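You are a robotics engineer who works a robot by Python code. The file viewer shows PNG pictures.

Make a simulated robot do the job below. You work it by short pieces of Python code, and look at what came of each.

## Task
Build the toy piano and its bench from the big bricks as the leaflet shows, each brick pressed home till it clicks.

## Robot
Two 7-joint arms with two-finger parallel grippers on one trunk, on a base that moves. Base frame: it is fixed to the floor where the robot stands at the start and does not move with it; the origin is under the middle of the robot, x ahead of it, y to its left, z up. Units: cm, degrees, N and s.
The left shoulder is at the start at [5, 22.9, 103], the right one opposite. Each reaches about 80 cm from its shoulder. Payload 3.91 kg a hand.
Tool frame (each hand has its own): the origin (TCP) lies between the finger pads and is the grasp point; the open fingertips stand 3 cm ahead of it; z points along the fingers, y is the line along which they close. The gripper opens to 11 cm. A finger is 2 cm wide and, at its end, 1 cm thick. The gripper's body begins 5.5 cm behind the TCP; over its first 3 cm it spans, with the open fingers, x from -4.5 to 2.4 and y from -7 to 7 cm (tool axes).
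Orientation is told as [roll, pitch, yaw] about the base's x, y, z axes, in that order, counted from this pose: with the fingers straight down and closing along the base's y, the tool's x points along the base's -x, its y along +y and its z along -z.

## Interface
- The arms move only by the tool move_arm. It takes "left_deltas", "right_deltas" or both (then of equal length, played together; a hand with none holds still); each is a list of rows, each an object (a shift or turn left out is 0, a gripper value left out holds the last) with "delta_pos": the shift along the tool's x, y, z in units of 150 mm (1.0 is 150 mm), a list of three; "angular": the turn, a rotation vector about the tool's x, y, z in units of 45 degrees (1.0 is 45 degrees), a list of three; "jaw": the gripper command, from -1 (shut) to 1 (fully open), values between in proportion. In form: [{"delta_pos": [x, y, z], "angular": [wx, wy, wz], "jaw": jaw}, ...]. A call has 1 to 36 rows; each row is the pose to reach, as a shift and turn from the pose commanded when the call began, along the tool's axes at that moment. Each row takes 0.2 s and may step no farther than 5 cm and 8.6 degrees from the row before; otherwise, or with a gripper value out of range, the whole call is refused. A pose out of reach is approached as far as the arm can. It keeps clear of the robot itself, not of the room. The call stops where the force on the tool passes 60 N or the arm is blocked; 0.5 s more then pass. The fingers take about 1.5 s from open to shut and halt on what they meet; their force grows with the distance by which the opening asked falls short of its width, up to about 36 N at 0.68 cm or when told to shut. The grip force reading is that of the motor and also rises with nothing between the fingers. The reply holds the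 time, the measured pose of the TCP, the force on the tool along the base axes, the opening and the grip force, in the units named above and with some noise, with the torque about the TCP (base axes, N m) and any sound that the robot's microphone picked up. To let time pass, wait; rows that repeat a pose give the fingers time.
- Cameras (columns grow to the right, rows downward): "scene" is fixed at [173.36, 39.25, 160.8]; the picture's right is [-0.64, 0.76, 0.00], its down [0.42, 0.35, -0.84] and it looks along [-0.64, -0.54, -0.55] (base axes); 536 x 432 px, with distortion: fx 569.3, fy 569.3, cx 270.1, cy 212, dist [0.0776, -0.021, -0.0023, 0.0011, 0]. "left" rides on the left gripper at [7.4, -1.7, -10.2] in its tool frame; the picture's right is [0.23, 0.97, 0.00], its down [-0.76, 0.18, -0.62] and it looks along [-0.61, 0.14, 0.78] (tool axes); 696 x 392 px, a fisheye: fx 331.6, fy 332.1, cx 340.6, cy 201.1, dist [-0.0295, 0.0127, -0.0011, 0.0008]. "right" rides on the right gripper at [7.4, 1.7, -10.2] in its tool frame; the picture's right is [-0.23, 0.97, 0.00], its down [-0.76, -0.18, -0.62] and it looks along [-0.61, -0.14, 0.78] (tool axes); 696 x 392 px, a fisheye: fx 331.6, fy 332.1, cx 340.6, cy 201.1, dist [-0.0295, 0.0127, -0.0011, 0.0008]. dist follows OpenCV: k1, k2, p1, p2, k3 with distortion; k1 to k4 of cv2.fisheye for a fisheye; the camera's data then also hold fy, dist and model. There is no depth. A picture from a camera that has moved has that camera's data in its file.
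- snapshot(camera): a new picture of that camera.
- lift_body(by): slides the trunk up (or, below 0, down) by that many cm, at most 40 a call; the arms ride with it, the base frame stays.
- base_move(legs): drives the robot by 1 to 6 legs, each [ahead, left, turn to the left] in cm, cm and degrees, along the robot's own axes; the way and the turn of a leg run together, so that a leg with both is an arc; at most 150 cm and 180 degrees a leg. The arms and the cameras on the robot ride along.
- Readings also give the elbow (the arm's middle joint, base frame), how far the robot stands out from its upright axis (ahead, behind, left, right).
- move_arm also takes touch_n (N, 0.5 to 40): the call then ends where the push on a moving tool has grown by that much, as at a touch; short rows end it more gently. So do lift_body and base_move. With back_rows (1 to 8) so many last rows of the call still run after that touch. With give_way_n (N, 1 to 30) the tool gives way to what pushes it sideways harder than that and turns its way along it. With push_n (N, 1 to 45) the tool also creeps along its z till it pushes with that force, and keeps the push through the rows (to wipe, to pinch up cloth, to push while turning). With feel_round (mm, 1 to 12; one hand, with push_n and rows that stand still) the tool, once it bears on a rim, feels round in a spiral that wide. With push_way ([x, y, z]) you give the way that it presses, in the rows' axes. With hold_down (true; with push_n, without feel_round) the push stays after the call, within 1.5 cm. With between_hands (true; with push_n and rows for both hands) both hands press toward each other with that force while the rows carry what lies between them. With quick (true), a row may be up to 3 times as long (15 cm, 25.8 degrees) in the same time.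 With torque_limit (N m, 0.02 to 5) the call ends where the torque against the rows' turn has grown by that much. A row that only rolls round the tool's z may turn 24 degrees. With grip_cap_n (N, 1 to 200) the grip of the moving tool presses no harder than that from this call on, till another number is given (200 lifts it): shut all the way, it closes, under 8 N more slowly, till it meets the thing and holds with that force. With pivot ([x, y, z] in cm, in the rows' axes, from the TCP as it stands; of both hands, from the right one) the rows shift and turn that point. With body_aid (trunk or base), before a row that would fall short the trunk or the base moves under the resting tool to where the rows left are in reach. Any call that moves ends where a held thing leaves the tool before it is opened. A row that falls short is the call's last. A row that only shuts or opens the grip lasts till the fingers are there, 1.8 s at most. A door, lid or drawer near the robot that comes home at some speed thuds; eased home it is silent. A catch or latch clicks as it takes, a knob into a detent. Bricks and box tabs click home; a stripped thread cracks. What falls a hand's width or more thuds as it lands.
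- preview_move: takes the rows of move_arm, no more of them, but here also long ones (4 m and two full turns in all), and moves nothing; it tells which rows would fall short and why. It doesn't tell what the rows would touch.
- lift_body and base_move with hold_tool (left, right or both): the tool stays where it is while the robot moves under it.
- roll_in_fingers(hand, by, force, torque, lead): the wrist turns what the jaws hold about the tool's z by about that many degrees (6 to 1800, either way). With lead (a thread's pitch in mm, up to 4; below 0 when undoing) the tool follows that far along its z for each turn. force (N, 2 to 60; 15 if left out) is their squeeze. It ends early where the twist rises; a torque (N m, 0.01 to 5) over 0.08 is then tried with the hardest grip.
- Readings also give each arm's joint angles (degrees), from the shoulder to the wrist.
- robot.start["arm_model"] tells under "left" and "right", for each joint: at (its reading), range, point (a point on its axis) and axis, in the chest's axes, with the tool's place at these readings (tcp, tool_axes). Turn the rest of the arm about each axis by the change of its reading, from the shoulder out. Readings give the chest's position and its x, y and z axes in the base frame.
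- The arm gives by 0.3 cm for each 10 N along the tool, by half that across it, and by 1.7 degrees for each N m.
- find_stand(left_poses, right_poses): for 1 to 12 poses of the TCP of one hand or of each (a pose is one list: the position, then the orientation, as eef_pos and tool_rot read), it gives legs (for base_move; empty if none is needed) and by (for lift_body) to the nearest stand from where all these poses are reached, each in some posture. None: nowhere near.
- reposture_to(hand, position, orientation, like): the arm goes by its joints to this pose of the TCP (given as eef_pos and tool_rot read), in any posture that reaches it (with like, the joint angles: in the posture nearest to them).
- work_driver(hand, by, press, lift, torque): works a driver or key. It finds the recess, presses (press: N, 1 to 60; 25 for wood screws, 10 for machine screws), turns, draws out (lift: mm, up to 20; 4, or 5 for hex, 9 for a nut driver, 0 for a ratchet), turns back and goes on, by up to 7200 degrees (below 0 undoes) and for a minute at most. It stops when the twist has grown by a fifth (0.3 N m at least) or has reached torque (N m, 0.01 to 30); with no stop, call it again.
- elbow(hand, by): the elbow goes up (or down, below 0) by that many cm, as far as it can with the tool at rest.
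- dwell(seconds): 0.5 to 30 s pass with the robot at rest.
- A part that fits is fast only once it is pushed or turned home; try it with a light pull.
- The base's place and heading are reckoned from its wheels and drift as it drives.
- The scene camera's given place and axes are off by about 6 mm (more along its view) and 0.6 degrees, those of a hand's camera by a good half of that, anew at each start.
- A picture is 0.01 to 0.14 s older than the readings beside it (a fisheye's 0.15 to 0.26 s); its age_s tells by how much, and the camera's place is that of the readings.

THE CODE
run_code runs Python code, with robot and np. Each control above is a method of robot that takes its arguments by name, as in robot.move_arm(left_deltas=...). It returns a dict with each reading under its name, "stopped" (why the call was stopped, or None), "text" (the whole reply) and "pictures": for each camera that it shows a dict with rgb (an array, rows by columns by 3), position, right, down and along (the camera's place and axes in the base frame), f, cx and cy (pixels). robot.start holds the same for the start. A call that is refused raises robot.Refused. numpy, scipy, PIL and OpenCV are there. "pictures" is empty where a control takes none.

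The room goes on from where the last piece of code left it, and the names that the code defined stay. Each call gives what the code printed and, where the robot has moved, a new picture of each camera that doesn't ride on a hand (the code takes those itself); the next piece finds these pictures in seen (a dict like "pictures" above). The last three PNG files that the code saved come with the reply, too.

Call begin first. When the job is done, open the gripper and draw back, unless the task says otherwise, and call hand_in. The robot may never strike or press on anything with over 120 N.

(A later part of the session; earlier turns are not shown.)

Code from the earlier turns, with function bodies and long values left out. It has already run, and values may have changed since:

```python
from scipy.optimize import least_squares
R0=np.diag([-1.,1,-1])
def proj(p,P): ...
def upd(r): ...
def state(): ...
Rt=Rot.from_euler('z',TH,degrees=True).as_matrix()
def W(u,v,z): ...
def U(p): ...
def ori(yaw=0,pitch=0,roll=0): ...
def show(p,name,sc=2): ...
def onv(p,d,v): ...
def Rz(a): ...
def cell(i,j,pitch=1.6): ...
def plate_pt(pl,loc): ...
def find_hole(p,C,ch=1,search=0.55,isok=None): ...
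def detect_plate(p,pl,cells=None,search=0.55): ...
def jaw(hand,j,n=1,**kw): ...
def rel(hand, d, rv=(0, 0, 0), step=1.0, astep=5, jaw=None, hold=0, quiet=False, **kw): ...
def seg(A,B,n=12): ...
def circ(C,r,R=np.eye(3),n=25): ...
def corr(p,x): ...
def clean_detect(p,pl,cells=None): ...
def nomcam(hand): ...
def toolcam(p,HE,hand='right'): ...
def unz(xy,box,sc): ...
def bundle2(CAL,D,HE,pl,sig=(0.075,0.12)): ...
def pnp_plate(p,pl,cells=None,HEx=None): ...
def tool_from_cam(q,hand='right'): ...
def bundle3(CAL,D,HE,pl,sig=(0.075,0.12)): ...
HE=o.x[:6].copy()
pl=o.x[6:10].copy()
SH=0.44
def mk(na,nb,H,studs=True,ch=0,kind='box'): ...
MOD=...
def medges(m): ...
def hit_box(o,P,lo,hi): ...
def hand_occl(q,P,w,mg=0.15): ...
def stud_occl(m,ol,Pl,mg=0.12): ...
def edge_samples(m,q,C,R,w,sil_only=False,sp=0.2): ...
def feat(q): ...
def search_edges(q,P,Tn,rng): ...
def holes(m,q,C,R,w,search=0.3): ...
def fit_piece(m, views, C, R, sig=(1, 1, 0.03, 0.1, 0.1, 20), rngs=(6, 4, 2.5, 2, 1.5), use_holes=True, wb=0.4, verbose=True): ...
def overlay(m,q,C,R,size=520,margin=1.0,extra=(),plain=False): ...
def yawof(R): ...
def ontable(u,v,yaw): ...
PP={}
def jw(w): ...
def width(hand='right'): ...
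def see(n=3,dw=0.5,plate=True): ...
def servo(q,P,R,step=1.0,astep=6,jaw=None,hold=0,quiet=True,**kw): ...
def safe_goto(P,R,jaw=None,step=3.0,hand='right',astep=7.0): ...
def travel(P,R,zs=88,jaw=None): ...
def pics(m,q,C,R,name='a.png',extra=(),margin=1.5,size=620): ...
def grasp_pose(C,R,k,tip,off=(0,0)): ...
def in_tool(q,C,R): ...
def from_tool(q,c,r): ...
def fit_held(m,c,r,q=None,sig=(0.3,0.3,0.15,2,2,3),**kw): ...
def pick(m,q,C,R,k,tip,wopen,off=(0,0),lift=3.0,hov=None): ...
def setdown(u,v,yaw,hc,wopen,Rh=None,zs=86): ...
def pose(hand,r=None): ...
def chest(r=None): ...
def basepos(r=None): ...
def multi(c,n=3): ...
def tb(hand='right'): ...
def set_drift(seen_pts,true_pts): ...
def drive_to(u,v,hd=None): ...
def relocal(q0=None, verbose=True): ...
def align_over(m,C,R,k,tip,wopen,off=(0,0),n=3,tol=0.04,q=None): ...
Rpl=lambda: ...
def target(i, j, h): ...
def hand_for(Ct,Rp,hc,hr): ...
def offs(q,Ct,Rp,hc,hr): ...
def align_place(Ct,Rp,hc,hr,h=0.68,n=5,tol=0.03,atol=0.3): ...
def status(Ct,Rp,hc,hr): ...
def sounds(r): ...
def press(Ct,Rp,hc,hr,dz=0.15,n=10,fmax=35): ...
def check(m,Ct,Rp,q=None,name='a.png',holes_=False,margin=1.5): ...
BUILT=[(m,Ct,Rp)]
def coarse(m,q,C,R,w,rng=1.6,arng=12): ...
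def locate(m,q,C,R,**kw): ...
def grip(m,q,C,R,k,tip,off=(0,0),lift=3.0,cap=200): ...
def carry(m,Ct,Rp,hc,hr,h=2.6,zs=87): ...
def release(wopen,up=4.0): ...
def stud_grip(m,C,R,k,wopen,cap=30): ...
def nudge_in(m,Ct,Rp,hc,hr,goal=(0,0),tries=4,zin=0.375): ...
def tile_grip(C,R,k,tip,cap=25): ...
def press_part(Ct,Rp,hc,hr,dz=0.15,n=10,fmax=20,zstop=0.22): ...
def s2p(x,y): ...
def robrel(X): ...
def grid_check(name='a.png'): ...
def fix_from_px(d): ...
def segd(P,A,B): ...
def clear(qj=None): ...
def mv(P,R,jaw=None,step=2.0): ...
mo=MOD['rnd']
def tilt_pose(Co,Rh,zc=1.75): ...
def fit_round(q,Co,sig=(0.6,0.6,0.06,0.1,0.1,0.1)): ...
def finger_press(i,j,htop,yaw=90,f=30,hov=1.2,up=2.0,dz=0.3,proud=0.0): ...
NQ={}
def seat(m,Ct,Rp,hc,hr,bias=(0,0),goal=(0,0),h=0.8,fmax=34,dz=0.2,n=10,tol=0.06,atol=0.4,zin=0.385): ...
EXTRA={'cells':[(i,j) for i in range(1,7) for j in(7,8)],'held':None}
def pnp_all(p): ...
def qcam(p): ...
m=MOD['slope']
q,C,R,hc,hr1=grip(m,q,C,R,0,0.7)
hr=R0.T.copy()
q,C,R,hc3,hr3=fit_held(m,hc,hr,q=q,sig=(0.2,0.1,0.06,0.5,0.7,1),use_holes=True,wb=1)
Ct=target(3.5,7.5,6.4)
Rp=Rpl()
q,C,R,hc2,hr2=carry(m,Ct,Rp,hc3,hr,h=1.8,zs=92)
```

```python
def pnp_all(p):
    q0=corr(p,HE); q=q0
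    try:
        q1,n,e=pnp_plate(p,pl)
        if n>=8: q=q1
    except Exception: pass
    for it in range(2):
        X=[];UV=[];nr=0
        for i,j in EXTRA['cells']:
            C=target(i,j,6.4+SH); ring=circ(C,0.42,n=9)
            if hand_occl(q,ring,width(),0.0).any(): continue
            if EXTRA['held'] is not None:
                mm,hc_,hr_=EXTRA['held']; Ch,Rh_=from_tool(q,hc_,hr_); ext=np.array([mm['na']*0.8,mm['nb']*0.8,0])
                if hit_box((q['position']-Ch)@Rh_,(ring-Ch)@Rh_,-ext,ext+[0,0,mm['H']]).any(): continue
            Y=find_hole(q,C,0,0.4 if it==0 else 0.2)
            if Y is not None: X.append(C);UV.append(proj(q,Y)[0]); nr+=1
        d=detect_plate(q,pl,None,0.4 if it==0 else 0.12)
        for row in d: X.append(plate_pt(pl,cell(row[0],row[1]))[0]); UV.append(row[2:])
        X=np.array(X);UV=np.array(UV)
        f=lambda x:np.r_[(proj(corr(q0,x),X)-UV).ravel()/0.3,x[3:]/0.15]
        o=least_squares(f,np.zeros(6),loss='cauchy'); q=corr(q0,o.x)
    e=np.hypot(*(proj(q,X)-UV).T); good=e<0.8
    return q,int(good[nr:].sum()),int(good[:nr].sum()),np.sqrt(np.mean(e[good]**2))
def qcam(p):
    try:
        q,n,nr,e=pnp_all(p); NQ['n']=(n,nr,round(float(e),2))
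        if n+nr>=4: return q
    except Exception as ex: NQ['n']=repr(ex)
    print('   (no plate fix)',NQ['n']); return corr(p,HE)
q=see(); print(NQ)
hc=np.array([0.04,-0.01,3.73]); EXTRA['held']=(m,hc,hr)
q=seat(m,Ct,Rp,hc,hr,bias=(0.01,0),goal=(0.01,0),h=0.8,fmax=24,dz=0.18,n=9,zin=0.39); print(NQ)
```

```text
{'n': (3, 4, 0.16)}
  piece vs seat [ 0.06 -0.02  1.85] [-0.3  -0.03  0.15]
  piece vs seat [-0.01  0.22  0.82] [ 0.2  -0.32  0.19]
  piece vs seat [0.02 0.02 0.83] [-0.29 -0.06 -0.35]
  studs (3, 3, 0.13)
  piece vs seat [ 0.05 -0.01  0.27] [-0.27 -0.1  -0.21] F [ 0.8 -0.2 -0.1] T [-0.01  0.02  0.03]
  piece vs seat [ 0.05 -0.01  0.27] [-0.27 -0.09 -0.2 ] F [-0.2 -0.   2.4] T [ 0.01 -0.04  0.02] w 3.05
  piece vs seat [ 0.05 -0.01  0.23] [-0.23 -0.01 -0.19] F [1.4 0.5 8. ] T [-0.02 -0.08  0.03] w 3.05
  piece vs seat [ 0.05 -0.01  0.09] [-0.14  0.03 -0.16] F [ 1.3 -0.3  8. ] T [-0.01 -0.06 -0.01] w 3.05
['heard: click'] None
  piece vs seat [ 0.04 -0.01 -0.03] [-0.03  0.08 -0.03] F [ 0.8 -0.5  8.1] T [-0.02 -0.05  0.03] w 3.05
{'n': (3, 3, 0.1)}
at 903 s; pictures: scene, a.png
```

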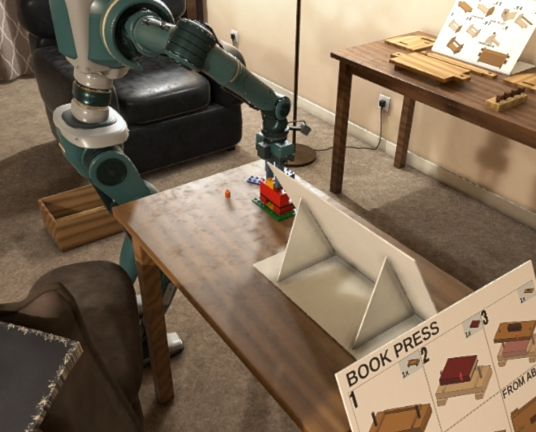

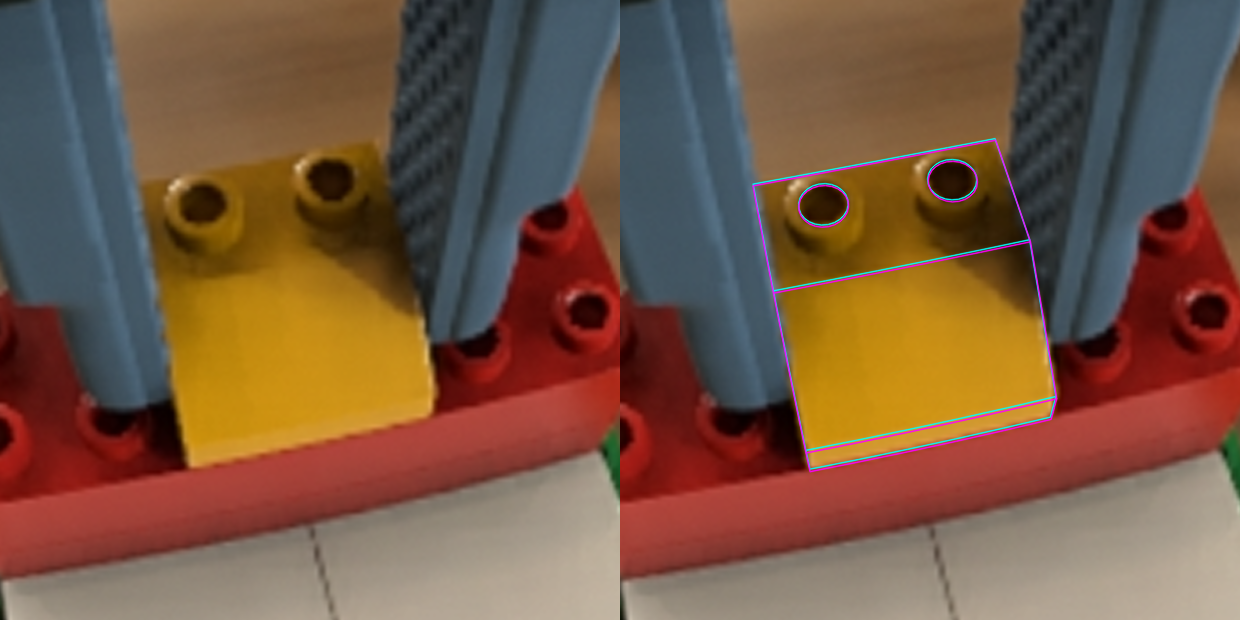

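```python
release(4.2,4.0); EXTRA['held']=None; EXTRA['cells']=[(i,j) for i in(1,2,5,6) for j in(7,8)]
q=check(m,Ct,Rp,holes_=True); BUILT.append((m,Ct,Rp))
m=mo
safe_goto(W(80,-30,92),ori(45)); safe_goto(W(84,-38,91),ori(90),jaw=jw(3.6)); safe_goto(W(87,-39,84),ori(90),step=1.5); print(state()['right_joint angles'])
Rr=Rt@Rz(90)
q=see(plate=False); C,R=coarse(m,q,PP['rnd'],Rr,3.8,rng=1.0,arng=0); C=fit_round(q,C); print(U(C)); pics(m,q,C,Rr,'b.png')
```

```text
right t 906.7 uvz [ 79.66 -25.57  86.74] rpy [-0.1  0.  -1.9] F [-1.  -0.2  0. ] T [ 0.01  0.01 -0.02] w 3.05 gf 36.0 stop:  
right t 909.6 uvz [ 79.54 -25.5   90.63] rpy [-0.1  0.  -1.9] F [-0.8  0.2 -0.6] T [-0.01  0.03  0.01] w 4.26 gf 0.0 stop:  
  edges 87 med 0.23 holes 2 0.06
  placed vs seat [-0.    0.01  0.12] [-0.06 -0.99 -0.13]
[13.4, 101.7, -67.1, 137.3, -127.4, 47.3, -40.7]
  edges 46 med 0.27 holes 1 0.07
[ 86.83 -37.91  76.05]
at 916 s; pictures: scene, a.png, b.png
```

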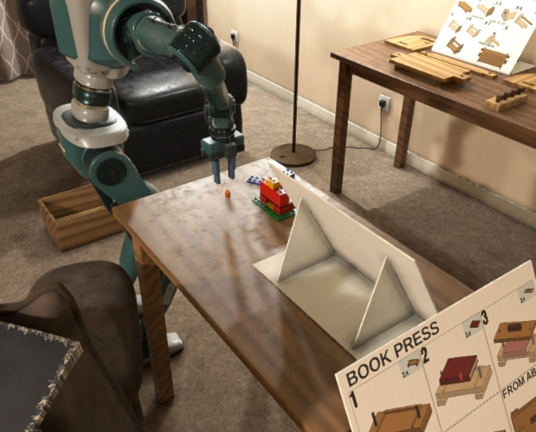

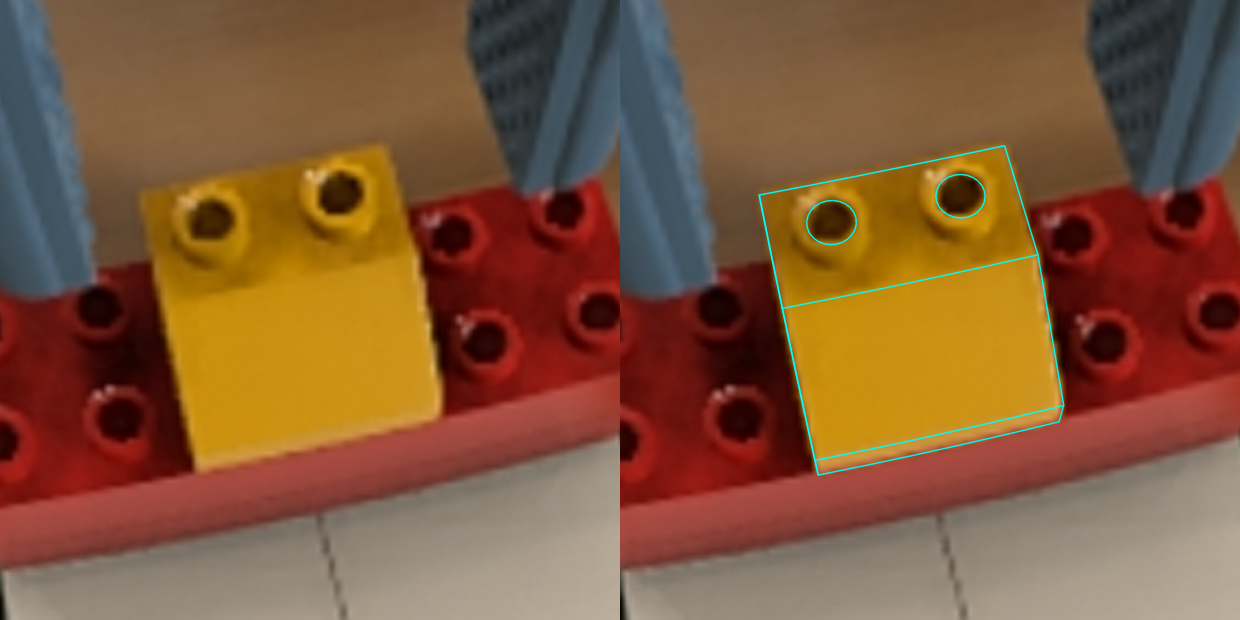

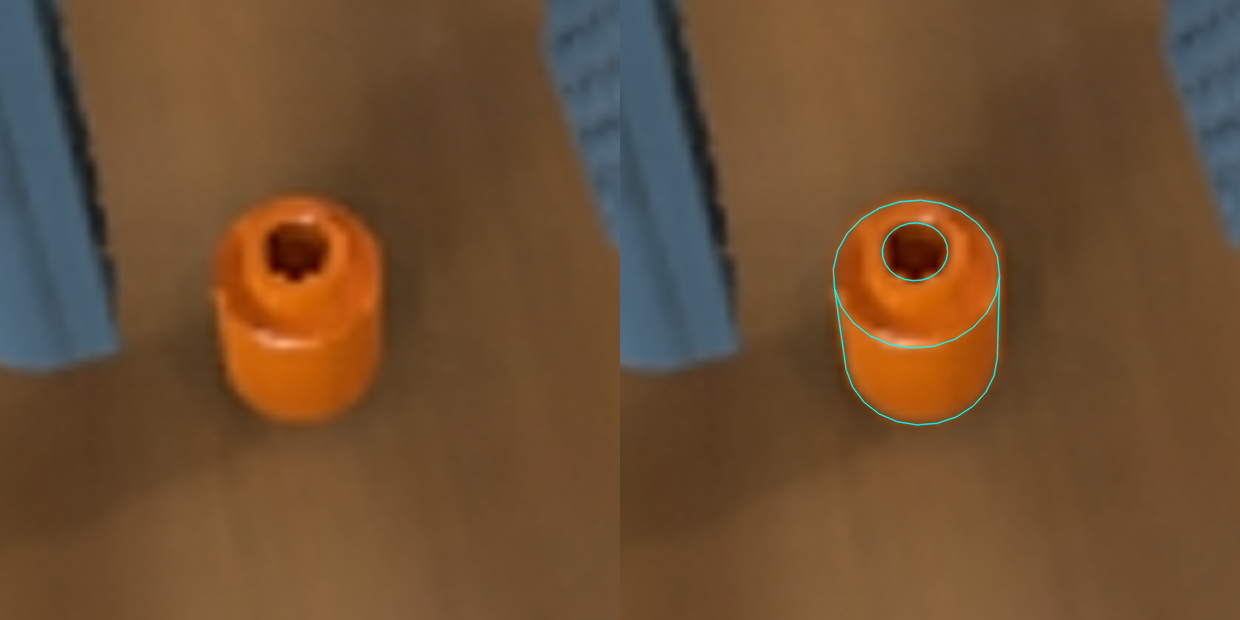

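```python
for it,tip in enumerate((2.8,1.2)):
    P,Rh=grasp_pose(C,Rr,0,tip); servo(q,P,Rh,step=0.6,hold=1)
    q=see(plate=False); C=fit_round(q,C); print(in_tool(q,C,Rr)[0])
P,Rh=grasp_pose(C,Rr,0,0.6); servo(q,P,Rh,step=0.4,hold=1)
r=rel('right',[0,0,-0.9],step=0.06,touch_n=2.5); assert r['stopped']
q=see(plate=False); T,R_=tool_from_cam(q); C[2]=T[2]-3.0; C=fit_round(q,C,sig=(0.5,0.5,0.005,0.1,0.1,0.1)); c0=in_tool(q,C,Rr)[0]; print('at touch',c0)
z0=pose('right')[0][2]; zc0=T[2]
e=U(C-T); rel('right',[e[0],e[1],0.7],step=0.2,hold=1)
q=see(plate=False); T,R_=tool_from_cam(q); C=fit_round(q,C,sig=(0.5,0.5,0.03,0.1,0.1,0.1)); c1=in_tool(q,C,Rr)[0]; print('raised',c1,pose('right')[0][2]-z0,T[2]-zc0)
jaw('right',-1,grip_cap_n=25); upd(robot.dwell(seconds=0.5)); tb()
rel('right',[0,0,3],step=0.6,quiet=True)
hr=R0.T.copy()
q,C,R,hc3,hr3=fit_held(m,np.array([c1[0],0,3.7]),hr,q=see(plate=False),sig=(0.2,0.1,0.05,0.5,1.5,0.1),use_holes=True,wb=1); pics(m,q,C,R,margin=0.7)
```

```text
edges 45 med 0.22 holes 1 0.13
[-0.02  0.01  5.77]
  edges 45 med 0.29 holes 1 0.17
[-0.11  0.    4.15]
right t 923.2 uvz [ 86.66 -37.94  78.92] rpy [ 0.1  0.2 90. ] F [ 0.2 -0.9 -0.3] T [-0.02 -0.    0.02] w 3.63 gf 0.1 stop: stopped in row 14 (right hand): the force on the tool changed by as much as was asked; the commanded pose now  
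  edges 45 med 0.33 holes 1 0.19
at touch [ 0.04 -0.02  3.  ]
right t 924.7 uvz [ 86.82 -37.85  79.64] rpy [ 0.1  0.1 90. ] F [0.2 0.2 0. ] T [ 0.01  0.01 -0.02] w 3.63 gf 0.0 stop:  
  edges 45 med 0.29 holes 1 0.05
raised [0.09 0.06 3.58] 0.7199999999999989 0.562398513177925
right t 927.2 uvz [ 86.78 -37.86  79.64] rpy [-0.3  0.5 90.1] F [-0.3 -0.5 -0.8] T [0.04 0.03 0.01] w 1.46 gf 21.4 stop:  
  edges 30 med 0.26 holes 1 5.89
  in hand: pos [-0.06  0.02  3.71] turn [ 0.27 -0.8   0.  ]
at 929 s; pictures: scene, a.png
```

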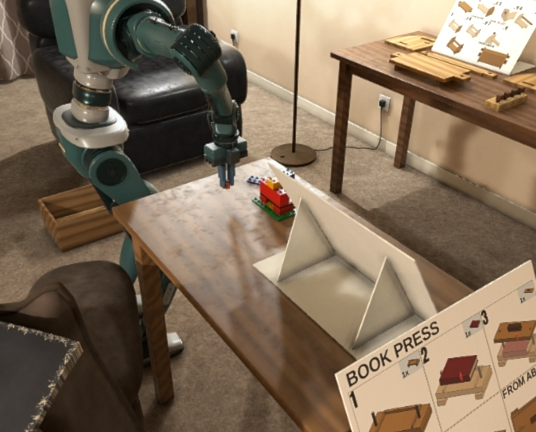

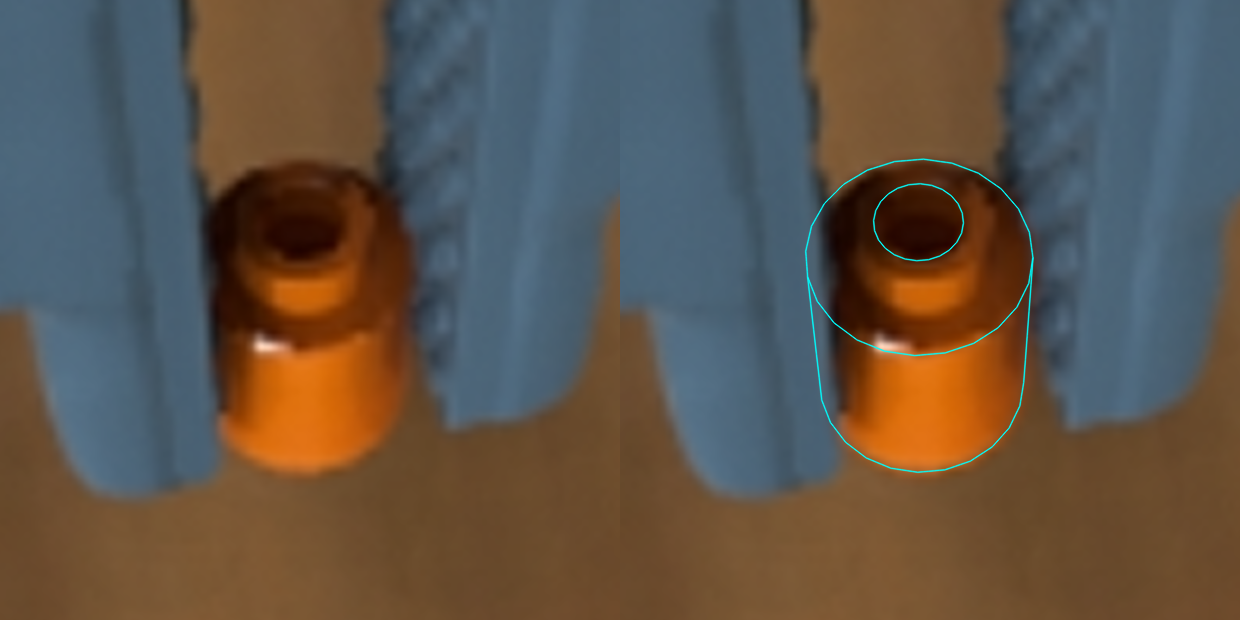

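```python
hc=np.array([-0.03,0.0,3.66]); EXTRA['held']=(m,hc,hr)
Ct=target(6,8,6.4); Rp=Rpl()@Rz(90)
safe_goto(W(83,-36,91),ori(90),step=2)
P,Rh=hand_for(Ct+[0,0,1.8],Rp,hc,hr); safe_goto([P[0],P[1],91],Rh); safe_goto(P,Rh,step=1)
q=see(); print(NQ); show(q,'c.png')
q=align_place(Ct,Rp,hc,hr,h=0.8,tol=0.05,atol=0.6,n=4)
r=rel('right',[0,0,-0.7],step=0.04,touch_n=2); q=status(Ct,Rp,hc,hr); print(NQ)
C,R=from_tool(q,hc,hr); pics(m,q,C,R,extra=[(m,Ct,Rp,(255,0,255))],margin=1.5)
```

```text
{'n': (40, 0, 0.19)}
  piece vs seat [ 0.17 -0.01  1.91] [ 0.09  0.18 -0.1 ]
  piece vs seat [-0.07  0.02  0.7 ] [ 0.09  0.21 -0.1 ]
  piece vs seat [-0.07  0.02  0.87] [-0.29 -0.28 -0.13]
  piece vs seat [0.13 0.03 0.84] [0.08 0.18 0.4 ]
  piece vs seat [-0.02  0.02  0.76] [ 0.04  0.12 -0.13]
right t 941.9 uvz [ 80.22 -29.73  86.99] rpy [ 0.2 -0.  88.1] F [-0.7  0.5  0.1] T [-0.02 -0.   -0.02] w 1.45 gf 21.5 stop: stopped in row 13 (right hand): the force on the tool changed by as much as was asked; the commanded pose now  
  piece vs seat [-0.    0.03  0.42] [ 0.    0.16 -0.07] F [0.2 0.2 0.1] T [ 0.02 -0.02  0.03]
{'n': (40, 0, 0.18)}
at 943 s; pictures: scene, c.png, a.png
```

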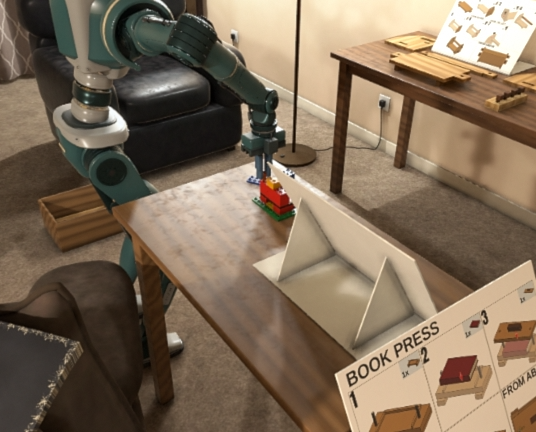

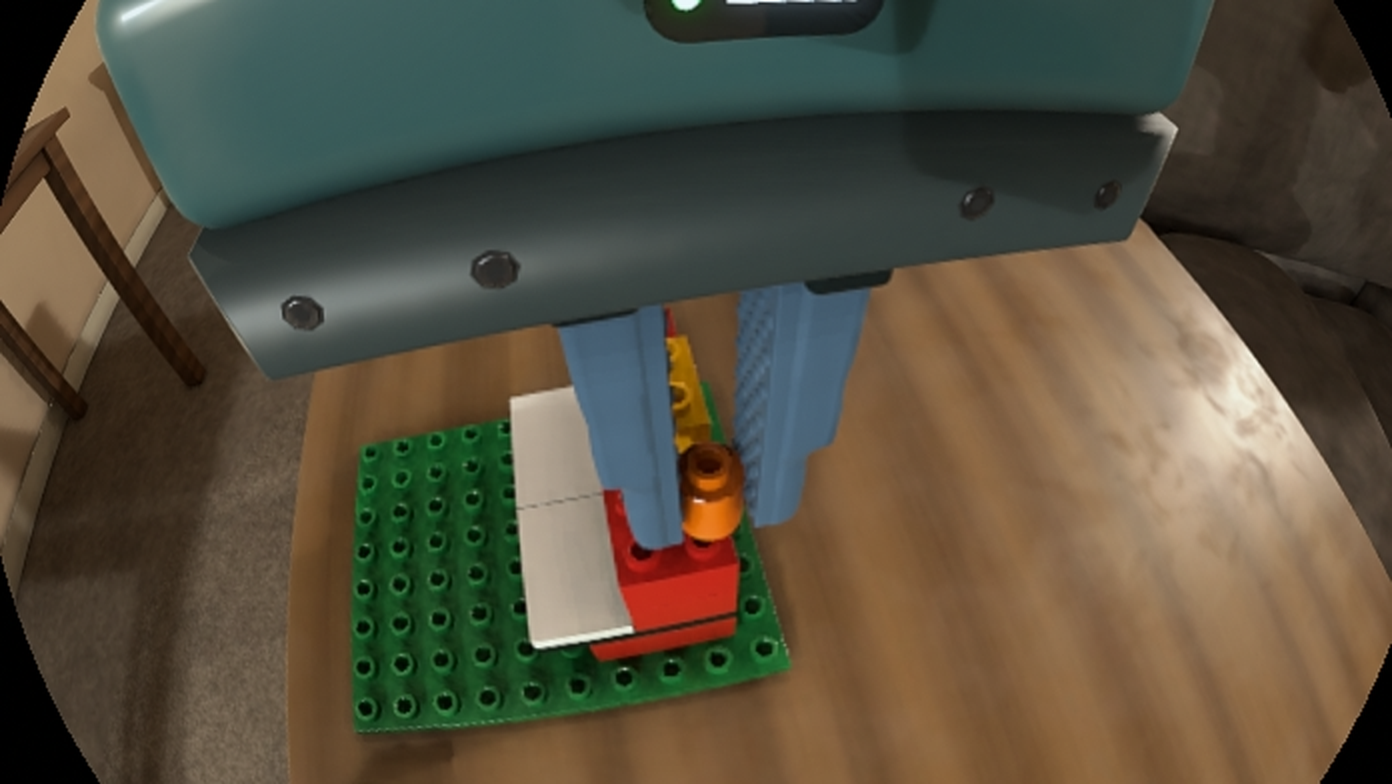

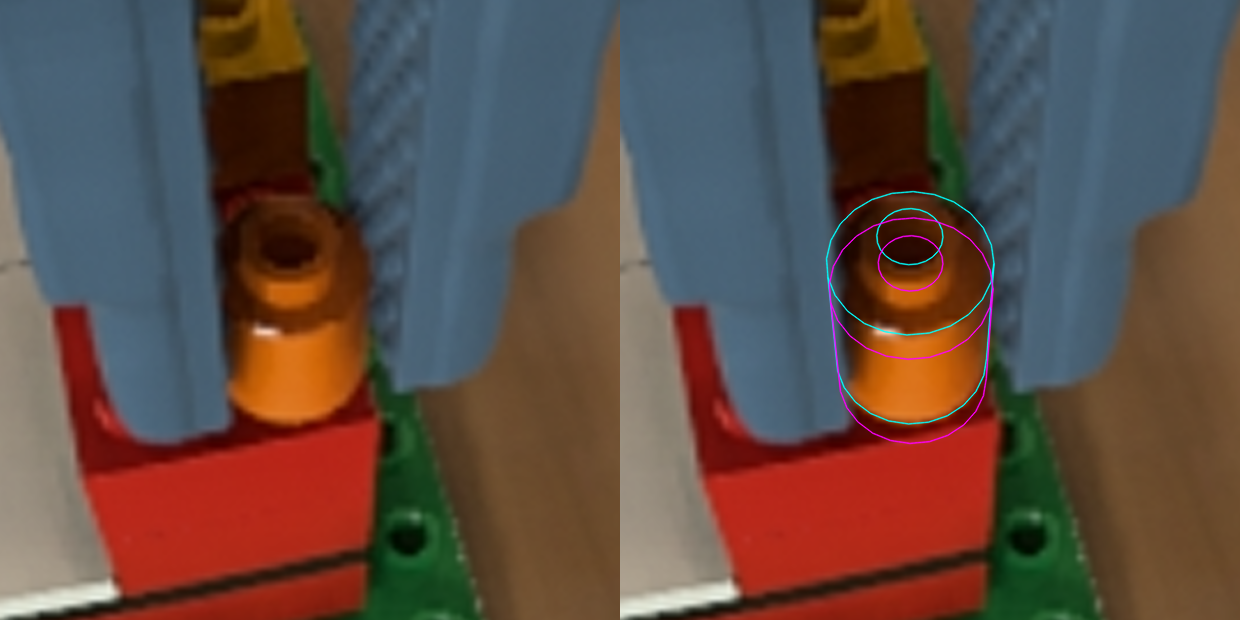

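```python
q=press(Ct,Rp,hc,hr,dz=0.1,n=8,fmax=7.5)
C,R=from_tool(q,hc,hr); pics(m,q,C,R,extra=[(m,Ct,Rp,(255,0,255))],margin=1.5)
```

```text
piece vs seat [-0.02  0.02  0.38] [ 0.11  0.08 -0.  ] F [0.5 0.9 1.9] T [ 0.03  0.02 -0.02] w 1.45
  piece vs seat [-0.01  0.02  0.3 ] [-0.01  0.22  0.04] F [-0.9 -1.3  3.6] T [-0.02  0.01  0.04] w 1.45
  piece vs seat [-0.01  0.03  0.18] [-0.02  0.26  0.03] F [0.5 0.2 3.8] T [ 0.   -0.01 -0.02] w 1.45
  piece vs seat [-0.02  0.03  0.15] [-0.05  0.15  0.05] F [-0.6 -0.5  3.6] T [-0.01  0.01  0.02] w 1.45
['heard: click'] None
  piece vs seat [-0.01  0.02  0.12] [0.1  0.04 0.01] F [1.2 1.4 8. ] T [-0.  -0.1  0. ] w 1.45
at 950 s; pictures: scene, a.png
```

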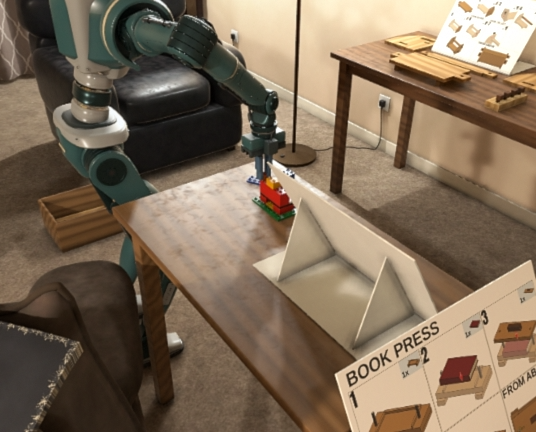

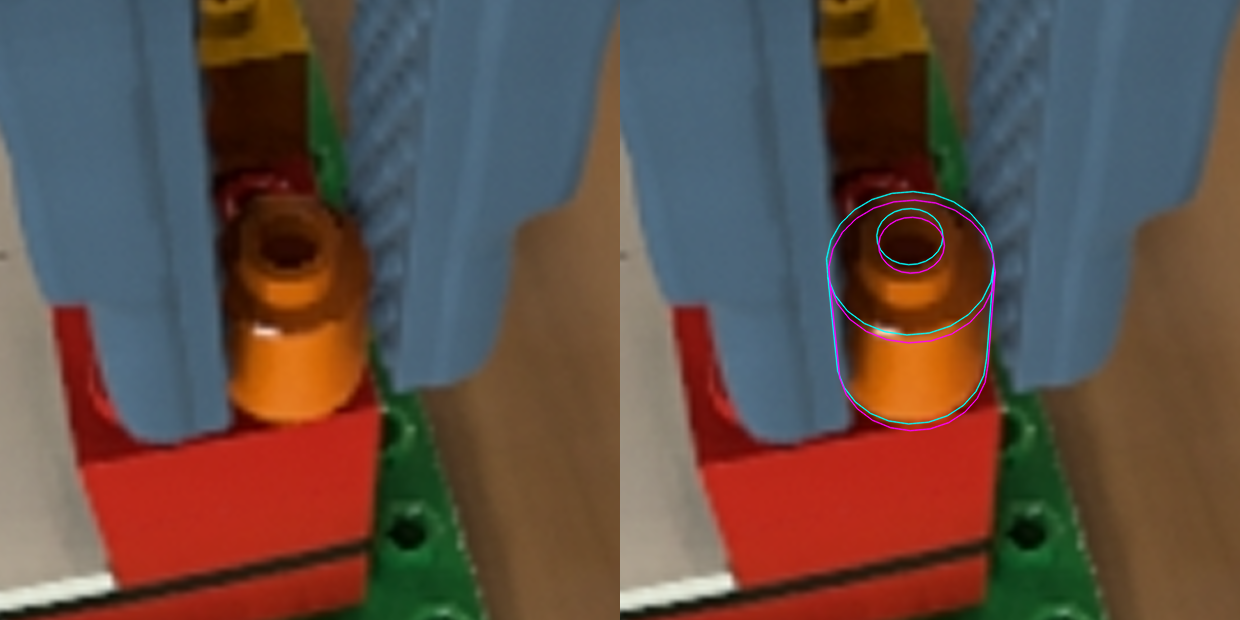

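```python
release(3.0,3.5); EXTRA['held']=None; EXTRA['cells']=[(1,7),(1,8),(2,7),(2,8),(5,7),(6,7)]
q=check(m,Ct,Rp,holes_=True); BUILT.append((m,Ct,Rp)); relocal(); jaw('right',-1)
print(finger_press(6,8,6.4+1.92+SH,yaw=90,f=9,dz=0.12,up=2.0))
print(finger_press(3.5,8,6.4+1.92+SH,yaw=90,f=12,dz=0.2,up=3.0))
```

```text
right t 951.4 uvz [ 80.11 -29.68  86.74] rpy [ 0.3  0.  87.9] F [ 0.5 -0.3 -0.3] T [ 0.03 -0.04 -0.05] w 1.45 gf 21.3 stop:  
right t 954.1 uvz [ 80.01 -29.76  90.34] rpy [ 0.3  0.  87.9] F [ 0.7 -0.5  0.4] T [-0.01 -0.    0.  ] w 2.94 gf 0.0 stop:  
  edges 46 med 0.21 holes 1 0.00
  placed vs seat [-0.05 -0.09  0.32] [ 1.24  0.3  -0.86]
plate seen at [ 74.72 -25.51  76.99  -2.1 ] 40
drift turn 0.39225953874466646 shift [ 0.1  -0.01  0.  ]
  tip vs top [0.03 0.1  0.03] F [-0.4  0.3  1.4] 
  tip vs top [0.02 0.1  0.02] F [ 1.2 -0.2  2.8] 
  tip vs top [0.02 0.1  0.02] F [ 1.  -0.1  4.7] 
  tip vs top [0.02 0.1  0.02] F [0.6 0.2 7.5] 
[]
  tip vs top [-0.    0.07  0.05] F [ 0.9 -0.3  0. ] 
  tip vs top [0.   0.07 0.03] F [ 0.3 -0.1  4.4] 
  tip vs top [0.01 0.06 0.03] F [ 1.6 -0.6  8.9] 
  tip vs top [-0.01  0.06  0.03] F [ 2.2  0.1 14.1] 
[]
at 982 s; pictures: scene, a.png
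```

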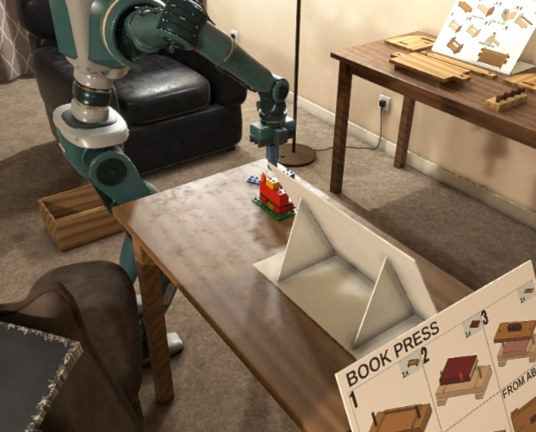

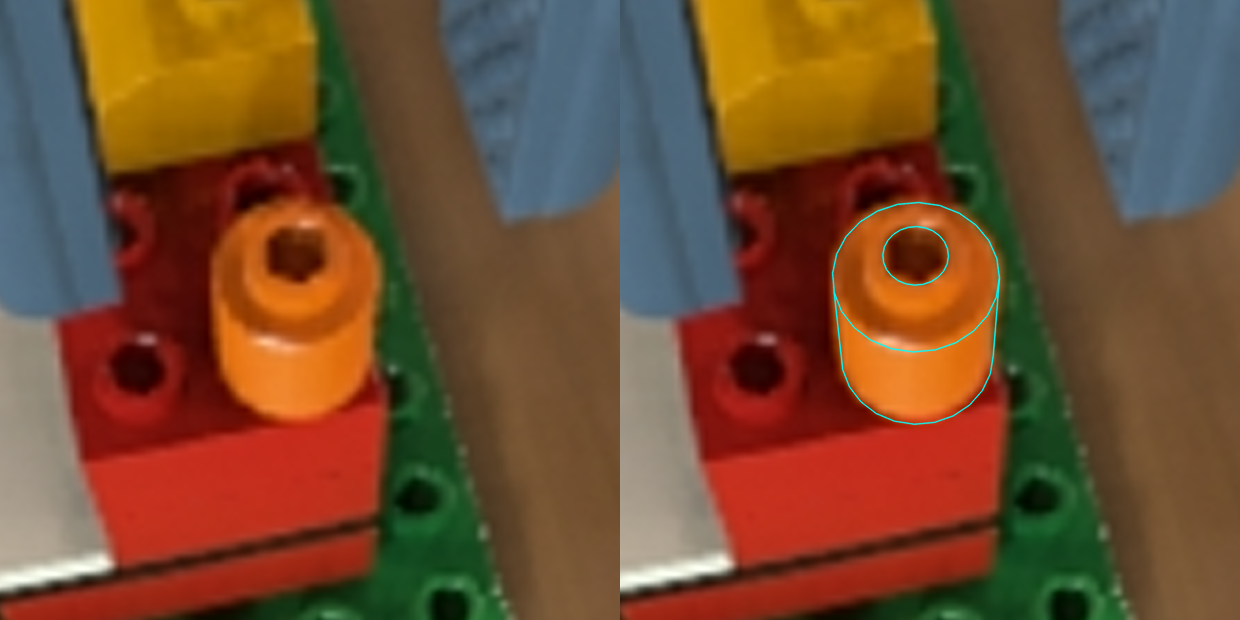

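```python
m=MOD['b22']; EXTRA['cells']=[]
safe_goto(W(74,-33,93),ori(45),jaw=jw(5.5)); travel(W(66.5,-36.5,85),ori(0),zs=90); print(state()['right_joint angles'])
q=see(plate=False); C,R=locate(m,q,*PP['b22']); pics(m,q,C,R,'b.png')
q,C,R=align_over(m,C,R,0,2.9,4.8,tol=0.1)
q,C,R,hc,hr1=grip(m,q,C,R,0,0.8)
hr=R0.T.copy()
q,C,R,hc3,hr3=fit_held(m,hc,hr,q=q,sig=(0.2,0.1,0.06,0.5,0.7,1),use_holes=True,wb=1); pics(m,q,C,R,'c.png',margin=0.5)
```

```text
[24.4, 65.1, -38.0, 103.7, -114.7, 85.3, 23.7]
  edges 81 med 0.18 holes 4 0.10
located [ 66.82 -36.31  76.  ] 0.8
  edges 81 med 0.21 holes 4 0.14
  off by [ 0.32  0.2  -3.16] [-0.01  0.15  0.53]
  edges 101 med 0.15 holes 4 0.24
  off by [-0.07 -0.05  0.04] [-0.17 -0.04  0.31]
  edges 78 med 0.23 holes 4 0.20
  at grip, off by [0.   0.05 0.01] [-0.15 -0.17 -0.13]
right t 993.5 uvz [ 66.75 -36.38  79.7 ] rpy [0.3 0.  1.1] F [-0.8 -1.5 -0.3] T [-0.03  0.   -0.01] w 3.03 gf 35.8 stop:  
  edges 78 med 0.13 holes 0 0.00
  in hand: pos [-0.06 -0.01  3.86] turn [-0.01  0.63  0.03]
  edges 78 med 0.27 holes 4 0.20
  in hand: pos [-0.07 -0.01  3.85] turn [-0.02 -0.28 -0.11]
at 995 s; pictures: scene, b.png, c.png
```

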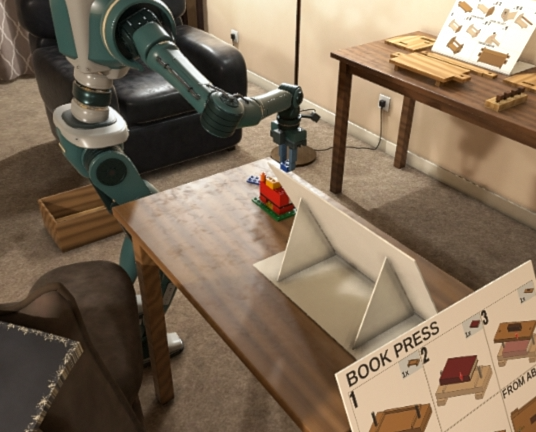

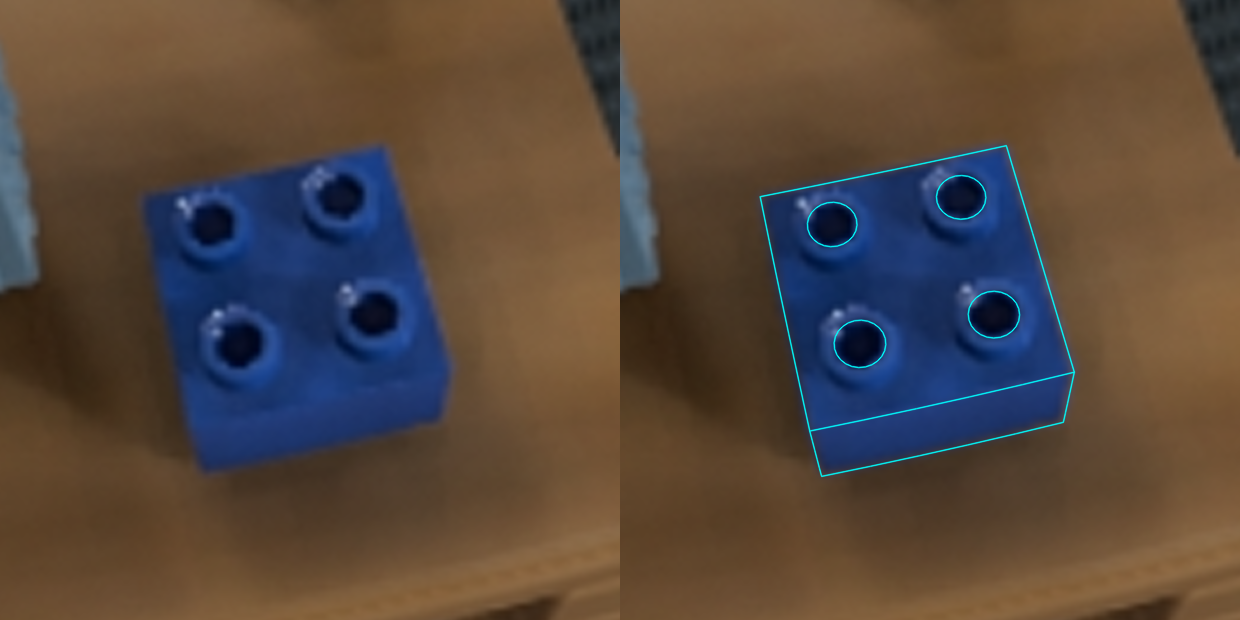

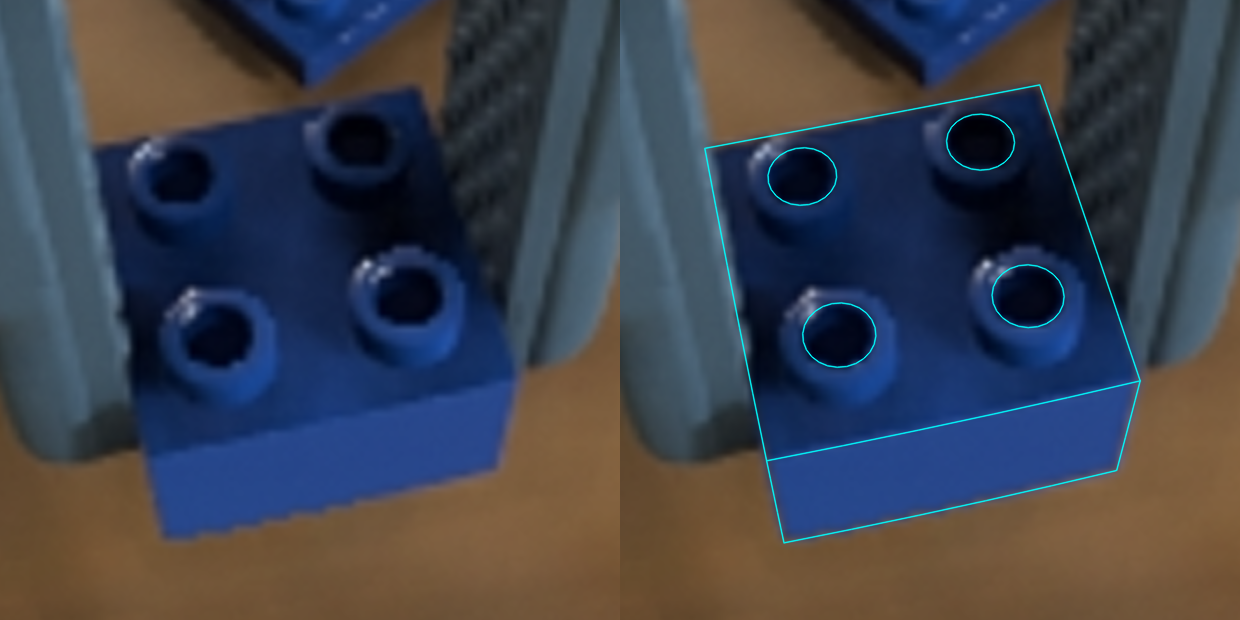

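```python
print(clear())
hc=np.array([-0.03,-0.01,3.80])
Ct=target(3.5,1.5,0); Rp=Rpl()
q,C,R,hc2,hr2=carry(m,Ct,Rp,hc,hr,h=1.8,zs=85); print(NQ,clear()); show(q,'c.png')
q=seat(m,Ct,Rp,hc,hr,bias=(0.01,0),goal=(0.01,0),h=0.8,fmax=24,dz=0.18,n=9,zin=0.39); print(NQ)
```

```text
{'elbow': array([ 95., -27., 107.]), 'wrist': array([ 67., -37., 102.]), 'upper': np.float64(11.8), 'fore': np.float64(12.8), 'hand': np.float64(28.4), 'body': np.float64(24.3), 'cam': np.float64(34.0)}
hand to [ 69.98 -25.37  82.24] [ 0.    0.   -1.71]
[14.5, 76.4, -35.8, 91.7, -104.5, 70.0, 7.8]
  edges 74 med 0.31 holes 0 0.00
  in hand: pos [-0.06 -0.03  3.83] turn [-0.08  0.23  1.09]
{'n': (19, 0, 0.24)} {'elbow': array([ 98., -24., 112.]), 'wrist': array([ 70., -25., 101.]), 'upper': np.float64(11.4), 'fore': np.float64(11.8), 'hand': np.float64(17.7), 'body': np.float64(13.8), 'cam': np.float64(24.4)}
  piece vs seat [-0.06  0.05  1.84] [-0.13 -0.05 -0.13]
  piece vs seat [ 0.01 -0.01  0.87] [-0.12 -0.08 -0.11]
  studs (21, 0, 0.29)
  piece vs seat [0.04 0.   0.29] [-0.06  0.02 -0.1 ] F [ 0.   0.3 -0.2] T [-0.01 -0.04  0.05]
  piece vs seat [0.04 0.   0.29] [-0.04  0.04 -0.11] F [1.2 0.3 3.8] T [ 0.02 -0.02  0.  ] w 3.03
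  piece vs seat [0.04 0.   0.28] [-0.04  0.04 -0.1 ] F [1.4 0.  5.7] T [-0.03 -0.02  0.  ] w 3.03
  piece vs seat [0.04 0.   0.25] [-0.16  0.09 -0.07] F [ 1.3 -1.5  7.8] T [-0.02 -0.04  0.02] w 3.03
  piece vs seat [0.04 0.   0.06] [-0.04 -0.07 -0.06] F [ 1.8 -0.6  8.5] T [-0.02 -0.08  0.  ] w 3.03
['heard: click'] None
  piece vs seat [ 0.05 -0.   -0.04] [-0.03 -0.11 -0.08] F [ 2.4 -1.1  9.9] T [ 0.01 -0.1  -0.06] w 3.03
{'n': (20, 0, 0.32)}
at 1014 s; pictures: scene, c.png, a.png
```

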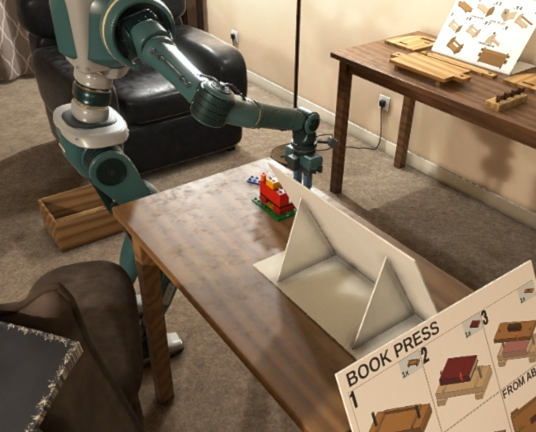

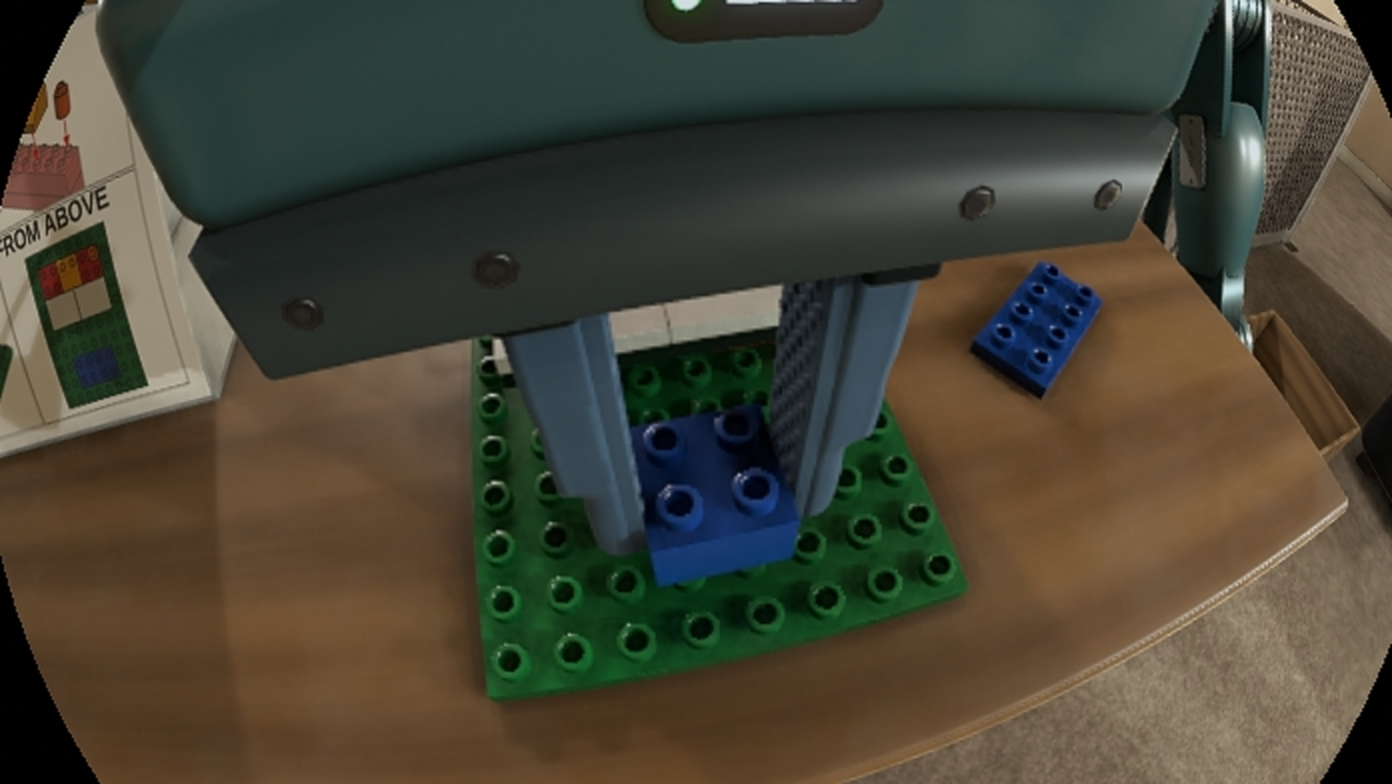

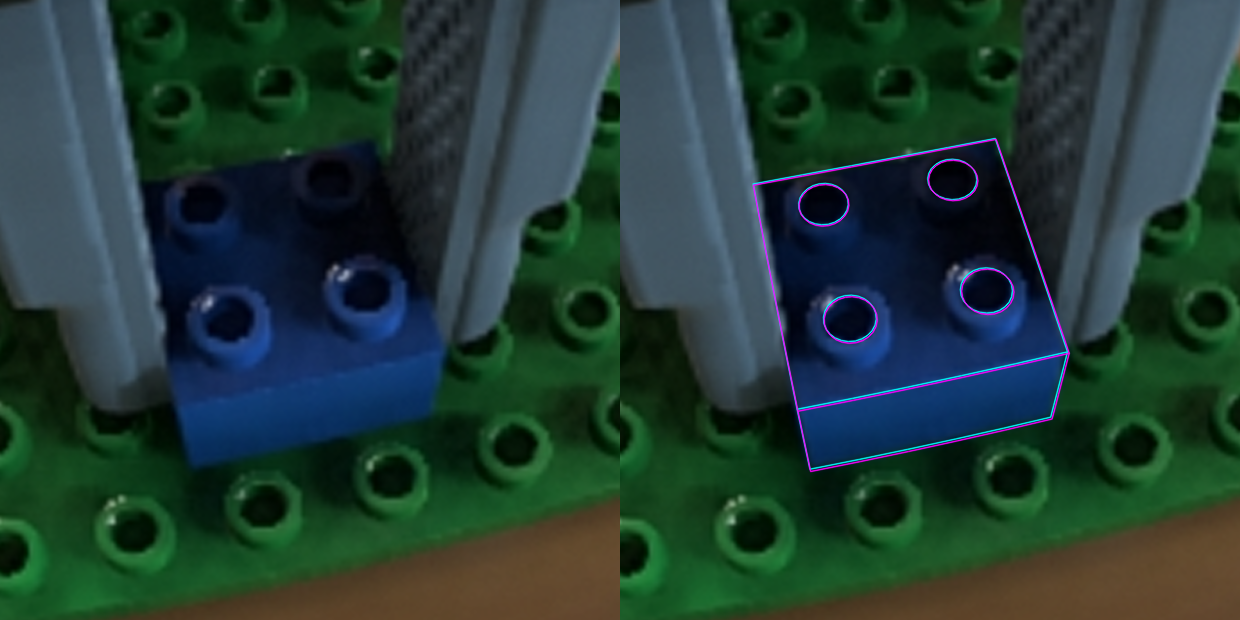

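```python
release(4.2,4.0)
q=check(m,Ct,Rp,holes_=True)
relocal()
print(pl)
```

```text
right t 1018.5 uvz [ 69.98 -25.38  80.45] rpy [-0.1  0.  -1.8] F [-0.3  0.1  0.3] T [0.04 0.01 0.  ] w 3.03 gf 35.6 stop:  
right t 1021.6 uvz [ 70.04 -25.43  84.33] rpy [-0.1  0.  -1.8] F [ 0.5  0.5 -0.8] T [0.02 0.01 0.02] w 4.24 gf 0.1 stop:  
  edges 81 med 0.14 holes 4 0.12
  placed vs seat [0.03 0.   0.02] [-0.03 -0.53 -0.  ]
plate seen at [ 75.01 -25.46  77.06  -1.69] 26
drift turn -0.019629636492237593 shift [-0.19 -0.06  0.  ]
[ 74.81 -25.52  77.08  -1.71]
at 1022 s; pictures: scene, a.png
```

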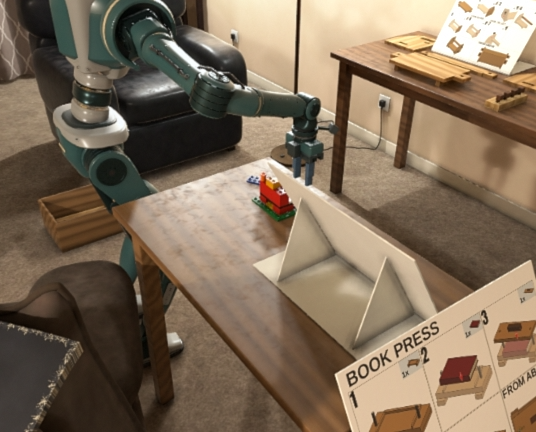

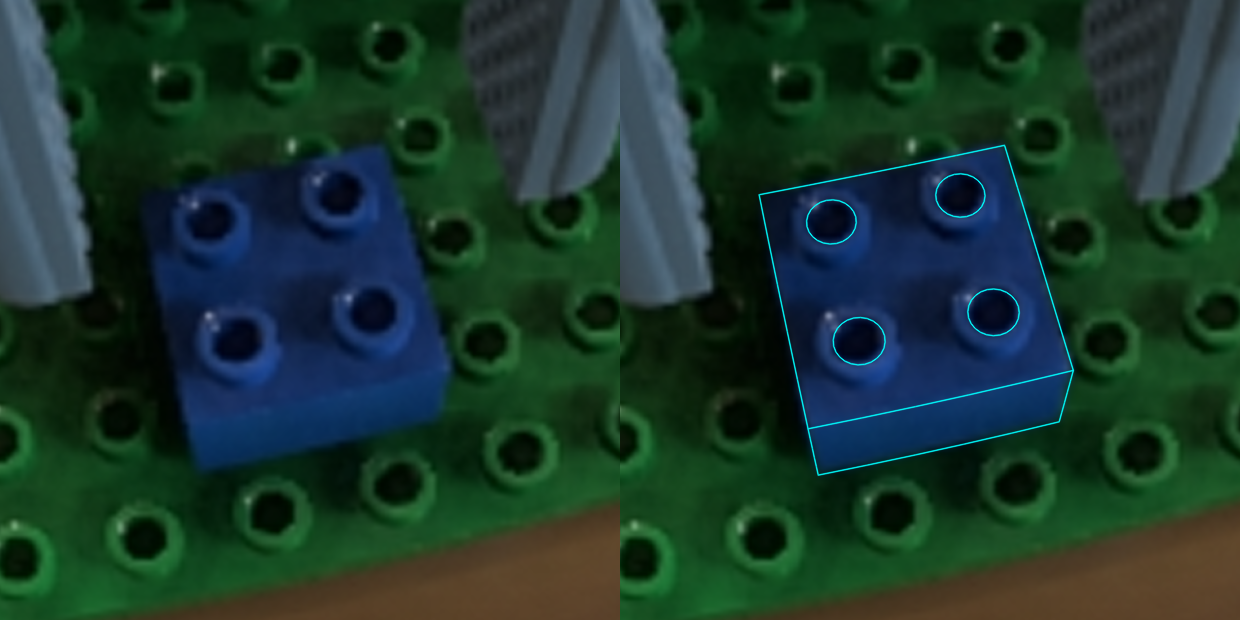

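```python
m=MOD['b24']
travel(W(74.5,-40,85),ori(30),zs=87,jaw=jw(7.5))
q=see(plate=False)
C,R=ontable(75.2,-39.6,30)
C,R=locate(m,q,C,R)
pics(m,q,C,R,margin=4)
show(q,'b.png')
print(m['H'],{k:v for k,v in m.items() if np.isscalar(v)})
```

```text
edges 113 med 0.31 holes 8 0.14
located [ 74.93 -39.66  75.97] 30.6
0.64 {'na': 2, 'nb': 4, 'H': 0.64, 'ch': 2, 'kind': 'box'}
at 1026 s; pictures: scene, a.png, b.png
```

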